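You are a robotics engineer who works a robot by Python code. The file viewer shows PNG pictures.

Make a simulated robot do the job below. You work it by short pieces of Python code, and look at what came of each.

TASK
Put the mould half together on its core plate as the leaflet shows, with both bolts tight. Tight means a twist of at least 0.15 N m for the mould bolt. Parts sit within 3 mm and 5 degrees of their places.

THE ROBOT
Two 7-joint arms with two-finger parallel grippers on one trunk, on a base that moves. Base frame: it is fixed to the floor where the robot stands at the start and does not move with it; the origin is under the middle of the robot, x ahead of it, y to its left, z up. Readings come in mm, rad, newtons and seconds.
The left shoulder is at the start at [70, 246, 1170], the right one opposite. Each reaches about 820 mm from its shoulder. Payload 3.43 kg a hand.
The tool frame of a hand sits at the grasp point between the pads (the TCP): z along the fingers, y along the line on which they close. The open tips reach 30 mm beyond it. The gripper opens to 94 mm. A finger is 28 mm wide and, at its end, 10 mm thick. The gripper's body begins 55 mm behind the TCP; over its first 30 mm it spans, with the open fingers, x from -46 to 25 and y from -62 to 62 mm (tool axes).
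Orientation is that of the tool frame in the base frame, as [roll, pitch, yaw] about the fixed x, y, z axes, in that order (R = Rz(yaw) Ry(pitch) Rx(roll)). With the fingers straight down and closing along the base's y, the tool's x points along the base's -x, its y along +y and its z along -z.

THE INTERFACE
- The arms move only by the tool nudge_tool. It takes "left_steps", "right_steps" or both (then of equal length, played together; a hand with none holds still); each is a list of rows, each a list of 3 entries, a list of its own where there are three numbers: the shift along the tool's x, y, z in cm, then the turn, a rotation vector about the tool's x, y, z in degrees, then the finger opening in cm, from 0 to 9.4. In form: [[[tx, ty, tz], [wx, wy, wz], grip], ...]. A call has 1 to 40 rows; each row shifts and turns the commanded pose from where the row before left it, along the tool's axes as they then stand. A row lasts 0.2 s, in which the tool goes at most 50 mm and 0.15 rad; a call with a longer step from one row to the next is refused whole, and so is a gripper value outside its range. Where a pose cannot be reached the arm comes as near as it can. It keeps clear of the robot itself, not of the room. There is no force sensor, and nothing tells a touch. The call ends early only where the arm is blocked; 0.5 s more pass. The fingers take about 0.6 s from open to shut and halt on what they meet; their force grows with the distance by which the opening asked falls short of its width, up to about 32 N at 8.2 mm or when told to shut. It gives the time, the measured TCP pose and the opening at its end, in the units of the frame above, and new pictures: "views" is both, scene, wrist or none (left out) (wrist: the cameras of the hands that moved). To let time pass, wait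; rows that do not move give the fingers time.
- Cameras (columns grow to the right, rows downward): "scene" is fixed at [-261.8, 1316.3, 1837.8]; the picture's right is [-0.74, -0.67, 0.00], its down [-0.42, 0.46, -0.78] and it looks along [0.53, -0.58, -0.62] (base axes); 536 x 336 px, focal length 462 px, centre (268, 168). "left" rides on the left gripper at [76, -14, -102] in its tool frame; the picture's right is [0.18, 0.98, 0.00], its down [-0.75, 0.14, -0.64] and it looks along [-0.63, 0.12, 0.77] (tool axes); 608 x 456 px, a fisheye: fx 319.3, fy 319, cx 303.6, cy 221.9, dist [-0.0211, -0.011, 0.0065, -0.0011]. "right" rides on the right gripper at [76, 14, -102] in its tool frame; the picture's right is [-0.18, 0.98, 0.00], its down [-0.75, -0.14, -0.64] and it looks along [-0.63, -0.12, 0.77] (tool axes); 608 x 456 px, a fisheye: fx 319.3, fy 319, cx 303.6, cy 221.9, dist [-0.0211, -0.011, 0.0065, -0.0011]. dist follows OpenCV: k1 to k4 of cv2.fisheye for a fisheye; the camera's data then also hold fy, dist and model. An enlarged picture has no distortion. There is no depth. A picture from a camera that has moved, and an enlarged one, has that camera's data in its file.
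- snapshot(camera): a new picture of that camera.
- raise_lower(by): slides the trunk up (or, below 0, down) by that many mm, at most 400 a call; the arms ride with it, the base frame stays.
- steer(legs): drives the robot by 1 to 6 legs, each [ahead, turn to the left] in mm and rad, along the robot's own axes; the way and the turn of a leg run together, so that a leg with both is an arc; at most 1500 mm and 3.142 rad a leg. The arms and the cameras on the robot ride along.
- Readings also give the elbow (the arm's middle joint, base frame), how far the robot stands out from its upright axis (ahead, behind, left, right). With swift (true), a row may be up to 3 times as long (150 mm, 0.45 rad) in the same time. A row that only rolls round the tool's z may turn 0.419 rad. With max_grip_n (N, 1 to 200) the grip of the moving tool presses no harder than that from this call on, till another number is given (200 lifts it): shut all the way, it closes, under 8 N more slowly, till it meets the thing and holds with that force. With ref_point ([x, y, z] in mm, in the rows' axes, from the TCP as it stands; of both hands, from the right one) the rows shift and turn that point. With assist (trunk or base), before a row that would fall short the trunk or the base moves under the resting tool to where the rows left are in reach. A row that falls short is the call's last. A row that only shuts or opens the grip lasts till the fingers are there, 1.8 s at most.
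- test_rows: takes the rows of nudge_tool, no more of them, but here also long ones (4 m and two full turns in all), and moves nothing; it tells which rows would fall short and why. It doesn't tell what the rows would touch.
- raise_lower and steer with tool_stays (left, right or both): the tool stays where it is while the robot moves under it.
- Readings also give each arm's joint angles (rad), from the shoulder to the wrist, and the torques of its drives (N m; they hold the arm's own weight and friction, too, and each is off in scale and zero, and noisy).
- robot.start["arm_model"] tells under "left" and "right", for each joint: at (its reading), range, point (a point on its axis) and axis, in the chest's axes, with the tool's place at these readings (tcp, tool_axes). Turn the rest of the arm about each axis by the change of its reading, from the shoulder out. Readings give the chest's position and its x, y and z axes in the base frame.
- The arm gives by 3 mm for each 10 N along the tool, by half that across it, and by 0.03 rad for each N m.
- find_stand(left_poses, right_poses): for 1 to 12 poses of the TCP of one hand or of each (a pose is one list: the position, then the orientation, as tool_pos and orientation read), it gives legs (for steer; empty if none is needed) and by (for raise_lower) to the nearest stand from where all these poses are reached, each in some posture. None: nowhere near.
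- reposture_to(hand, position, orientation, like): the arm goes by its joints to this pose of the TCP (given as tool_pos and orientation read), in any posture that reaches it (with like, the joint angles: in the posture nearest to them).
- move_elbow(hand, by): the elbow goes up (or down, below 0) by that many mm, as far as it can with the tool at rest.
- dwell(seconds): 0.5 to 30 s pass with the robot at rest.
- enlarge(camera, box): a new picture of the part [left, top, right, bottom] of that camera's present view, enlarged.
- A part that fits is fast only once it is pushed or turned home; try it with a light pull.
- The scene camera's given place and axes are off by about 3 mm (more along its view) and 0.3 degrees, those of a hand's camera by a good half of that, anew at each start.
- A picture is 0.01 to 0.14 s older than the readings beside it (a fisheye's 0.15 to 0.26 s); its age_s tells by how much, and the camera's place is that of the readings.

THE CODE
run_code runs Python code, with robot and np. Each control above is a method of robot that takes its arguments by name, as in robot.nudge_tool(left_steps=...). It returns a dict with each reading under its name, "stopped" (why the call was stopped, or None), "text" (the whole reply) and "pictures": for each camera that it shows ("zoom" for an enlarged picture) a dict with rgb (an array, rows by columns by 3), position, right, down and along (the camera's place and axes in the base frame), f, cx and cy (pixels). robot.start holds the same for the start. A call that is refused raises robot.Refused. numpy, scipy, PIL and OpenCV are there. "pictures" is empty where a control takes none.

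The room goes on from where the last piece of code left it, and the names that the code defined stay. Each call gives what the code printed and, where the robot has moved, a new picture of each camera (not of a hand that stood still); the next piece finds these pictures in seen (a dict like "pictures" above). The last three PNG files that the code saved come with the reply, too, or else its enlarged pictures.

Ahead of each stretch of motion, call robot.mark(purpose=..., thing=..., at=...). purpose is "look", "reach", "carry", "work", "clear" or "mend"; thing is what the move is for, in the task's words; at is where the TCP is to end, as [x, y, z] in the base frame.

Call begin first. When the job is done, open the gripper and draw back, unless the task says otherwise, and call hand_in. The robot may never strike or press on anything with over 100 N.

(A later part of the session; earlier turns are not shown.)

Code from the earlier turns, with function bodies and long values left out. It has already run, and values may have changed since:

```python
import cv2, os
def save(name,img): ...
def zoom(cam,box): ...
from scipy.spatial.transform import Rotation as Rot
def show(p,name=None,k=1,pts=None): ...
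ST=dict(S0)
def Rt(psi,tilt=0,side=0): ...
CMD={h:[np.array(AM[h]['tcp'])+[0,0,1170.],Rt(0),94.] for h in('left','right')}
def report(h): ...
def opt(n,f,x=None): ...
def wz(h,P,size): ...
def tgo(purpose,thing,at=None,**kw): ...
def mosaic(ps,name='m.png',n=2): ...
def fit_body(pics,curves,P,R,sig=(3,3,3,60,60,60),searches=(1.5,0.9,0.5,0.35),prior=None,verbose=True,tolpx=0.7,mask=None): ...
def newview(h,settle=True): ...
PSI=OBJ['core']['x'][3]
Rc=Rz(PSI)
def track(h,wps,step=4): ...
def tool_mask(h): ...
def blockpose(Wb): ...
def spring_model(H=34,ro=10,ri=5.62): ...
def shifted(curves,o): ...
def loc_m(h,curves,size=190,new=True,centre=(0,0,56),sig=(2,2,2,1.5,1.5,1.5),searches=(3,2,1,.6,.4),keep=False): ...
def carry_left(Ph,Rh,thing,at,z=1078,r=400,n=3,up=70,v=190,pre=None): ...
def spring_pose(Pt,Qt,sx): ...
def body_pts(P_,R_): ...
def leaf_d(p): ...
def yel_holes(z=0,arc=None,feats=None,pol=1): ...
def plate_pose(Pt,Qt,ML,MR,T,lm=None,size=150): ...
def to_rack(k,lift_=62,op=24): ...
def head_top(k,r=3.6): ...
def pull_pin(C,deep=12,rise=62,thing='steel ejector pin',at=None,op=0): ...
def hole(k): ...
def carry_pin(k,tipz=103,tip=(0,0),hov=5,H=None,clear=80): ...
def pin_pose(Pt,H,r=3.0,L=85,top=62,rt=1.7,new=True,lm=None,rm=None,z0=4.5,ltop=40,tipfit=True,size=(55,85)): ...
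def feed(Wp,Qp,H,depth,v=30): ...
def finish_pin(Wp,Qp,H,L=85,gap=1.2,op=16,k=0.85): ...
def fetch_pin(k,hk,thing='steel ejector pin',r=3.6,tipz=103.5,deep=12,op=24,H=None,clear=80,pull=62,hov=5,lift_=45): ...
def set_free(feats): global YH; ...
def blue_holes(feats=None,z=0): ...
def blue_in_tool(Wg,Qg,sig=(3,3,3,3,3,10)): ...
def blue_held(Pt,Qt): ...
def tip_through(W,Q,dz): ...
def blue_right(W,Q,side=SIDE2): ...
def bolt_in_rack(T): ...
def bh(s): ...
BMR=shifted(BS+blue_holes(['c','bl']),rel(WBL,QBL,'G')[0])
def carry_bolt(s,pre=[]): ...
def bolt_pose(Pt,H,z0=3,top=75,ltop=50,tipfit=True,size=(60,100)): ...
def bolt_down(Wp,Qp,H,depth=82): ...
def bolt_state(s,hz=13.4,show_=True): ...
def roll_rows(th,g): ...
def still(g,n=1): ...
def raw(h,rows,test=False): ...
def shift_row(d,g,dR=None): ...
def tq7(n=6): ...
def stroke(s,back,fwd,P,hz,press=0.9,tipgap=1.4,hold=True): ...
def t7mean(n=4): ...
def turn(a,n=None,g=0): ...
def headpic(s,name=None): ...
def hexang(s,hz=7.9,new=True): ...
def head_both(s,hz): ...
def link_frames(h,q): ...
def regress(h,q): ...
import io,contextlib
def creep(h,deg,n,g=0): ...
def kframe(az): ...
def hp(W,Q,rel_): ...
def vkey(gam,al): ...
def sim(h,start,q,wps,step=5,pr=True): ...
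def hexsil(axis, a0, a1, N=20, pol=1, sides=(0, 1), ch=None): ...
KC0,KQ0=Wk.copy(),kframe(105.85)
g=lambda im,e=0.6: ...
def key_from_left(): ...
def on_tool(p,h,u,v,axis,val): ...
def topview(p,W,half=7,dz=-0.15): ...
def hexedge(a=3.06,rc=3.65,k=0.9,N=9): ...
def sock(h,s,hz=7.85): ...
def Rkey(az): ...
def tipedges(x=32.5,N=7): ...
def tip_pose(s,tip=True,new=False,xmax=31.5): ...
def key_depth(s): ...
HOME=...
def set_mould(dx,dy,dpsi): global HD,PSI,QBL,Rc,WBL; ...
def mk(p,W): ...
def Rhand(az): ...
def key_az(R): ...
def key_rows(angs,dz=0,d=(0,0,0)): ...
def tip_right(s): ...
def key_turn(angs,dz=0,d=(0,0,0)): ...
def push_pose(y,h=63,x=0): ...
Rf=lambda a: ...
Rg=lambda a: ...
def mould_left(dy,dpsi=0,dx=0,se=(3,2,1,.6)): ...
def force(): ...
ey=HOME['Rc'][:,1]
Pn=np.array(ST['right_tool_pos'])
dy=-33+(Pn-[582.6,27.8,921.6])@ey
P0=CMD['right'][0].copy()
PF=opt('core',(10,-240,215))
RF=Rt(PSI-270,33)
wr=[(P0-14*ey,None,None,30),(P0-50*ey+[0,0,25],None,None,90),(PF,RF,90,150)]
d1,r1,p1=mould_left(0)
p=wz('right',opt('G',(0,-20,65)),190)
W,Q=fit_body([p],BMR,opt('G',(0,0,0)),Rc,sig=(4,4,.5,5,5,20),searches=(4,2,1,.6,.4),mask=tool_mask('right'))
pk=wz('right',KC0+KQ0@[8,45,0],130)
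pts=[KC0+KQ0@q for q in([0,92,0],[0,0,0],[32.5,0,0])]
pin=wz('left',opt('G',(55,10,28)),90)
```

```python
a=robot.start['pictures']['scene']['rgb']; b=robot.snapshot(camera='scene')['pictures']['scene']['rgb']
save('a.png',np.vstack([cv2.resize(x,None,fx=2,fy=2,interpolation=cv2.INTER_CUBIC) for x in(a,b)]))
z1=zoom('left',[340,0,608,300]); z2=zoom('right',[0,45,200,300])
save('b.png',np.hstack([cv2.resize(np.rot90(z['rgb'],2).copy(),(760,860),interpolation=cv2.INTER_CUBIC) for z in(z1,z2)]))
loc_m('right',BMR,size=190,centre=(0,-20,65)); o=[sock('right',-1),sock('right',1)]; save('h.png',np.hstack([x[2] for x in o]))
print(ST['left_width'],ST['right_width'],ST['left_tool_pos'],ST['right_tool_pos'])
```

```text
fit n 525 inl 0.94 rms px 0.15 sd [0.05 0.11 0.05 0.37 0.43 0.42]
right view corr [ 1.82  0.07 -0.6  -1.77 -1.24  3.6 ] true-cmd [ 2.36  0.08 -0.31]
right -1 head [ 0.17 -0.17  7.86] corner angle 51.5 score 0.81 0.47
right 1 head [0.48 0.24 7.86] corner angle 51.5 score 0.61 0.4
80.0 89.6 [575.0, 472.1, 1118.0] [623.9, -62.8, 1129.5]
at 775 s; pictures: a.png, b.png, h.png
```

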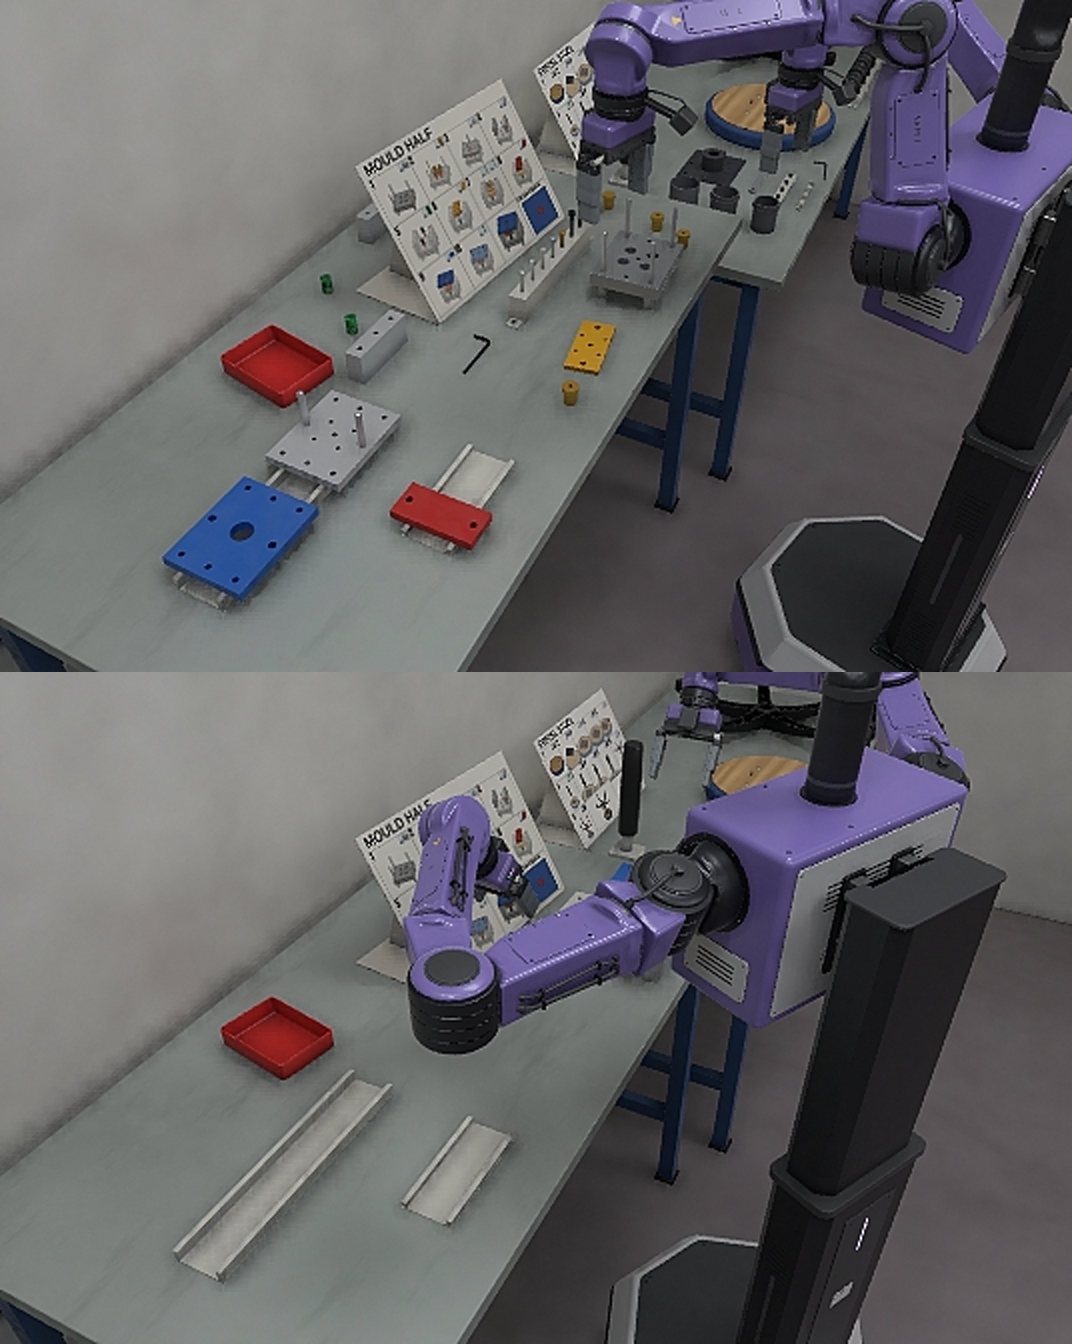

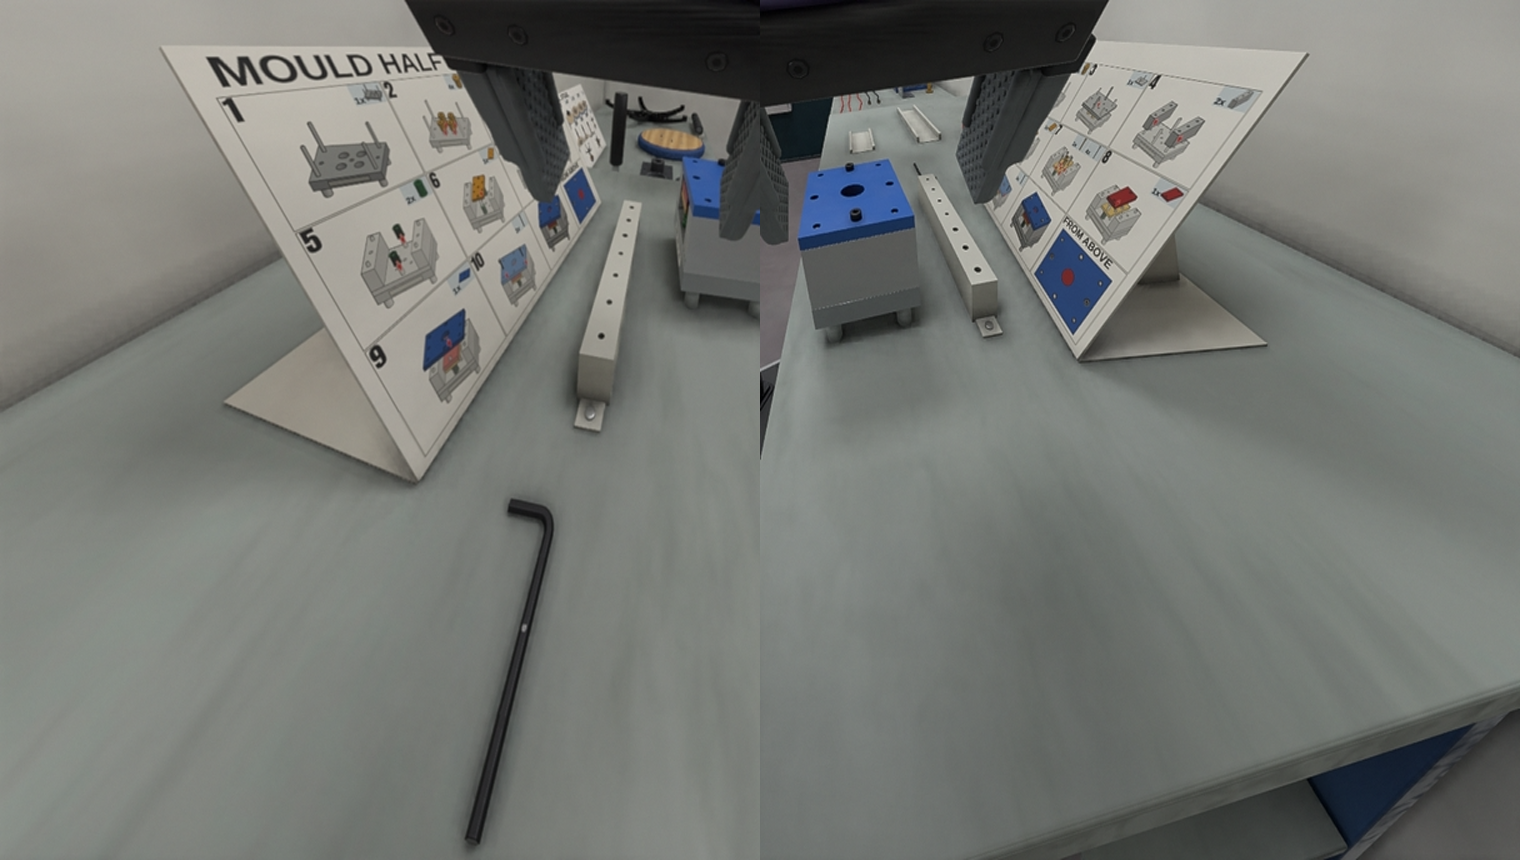

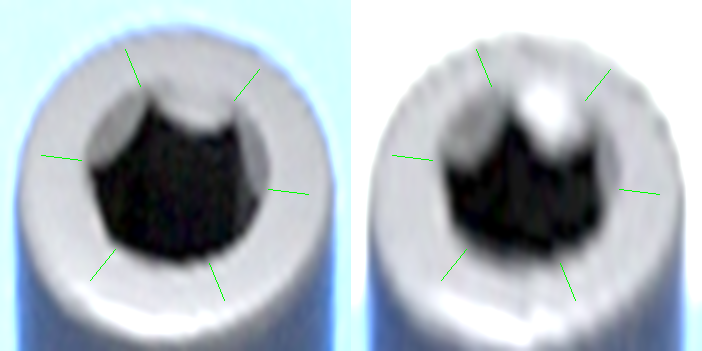

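Request:
hand_in()

```text
Handed in.
```

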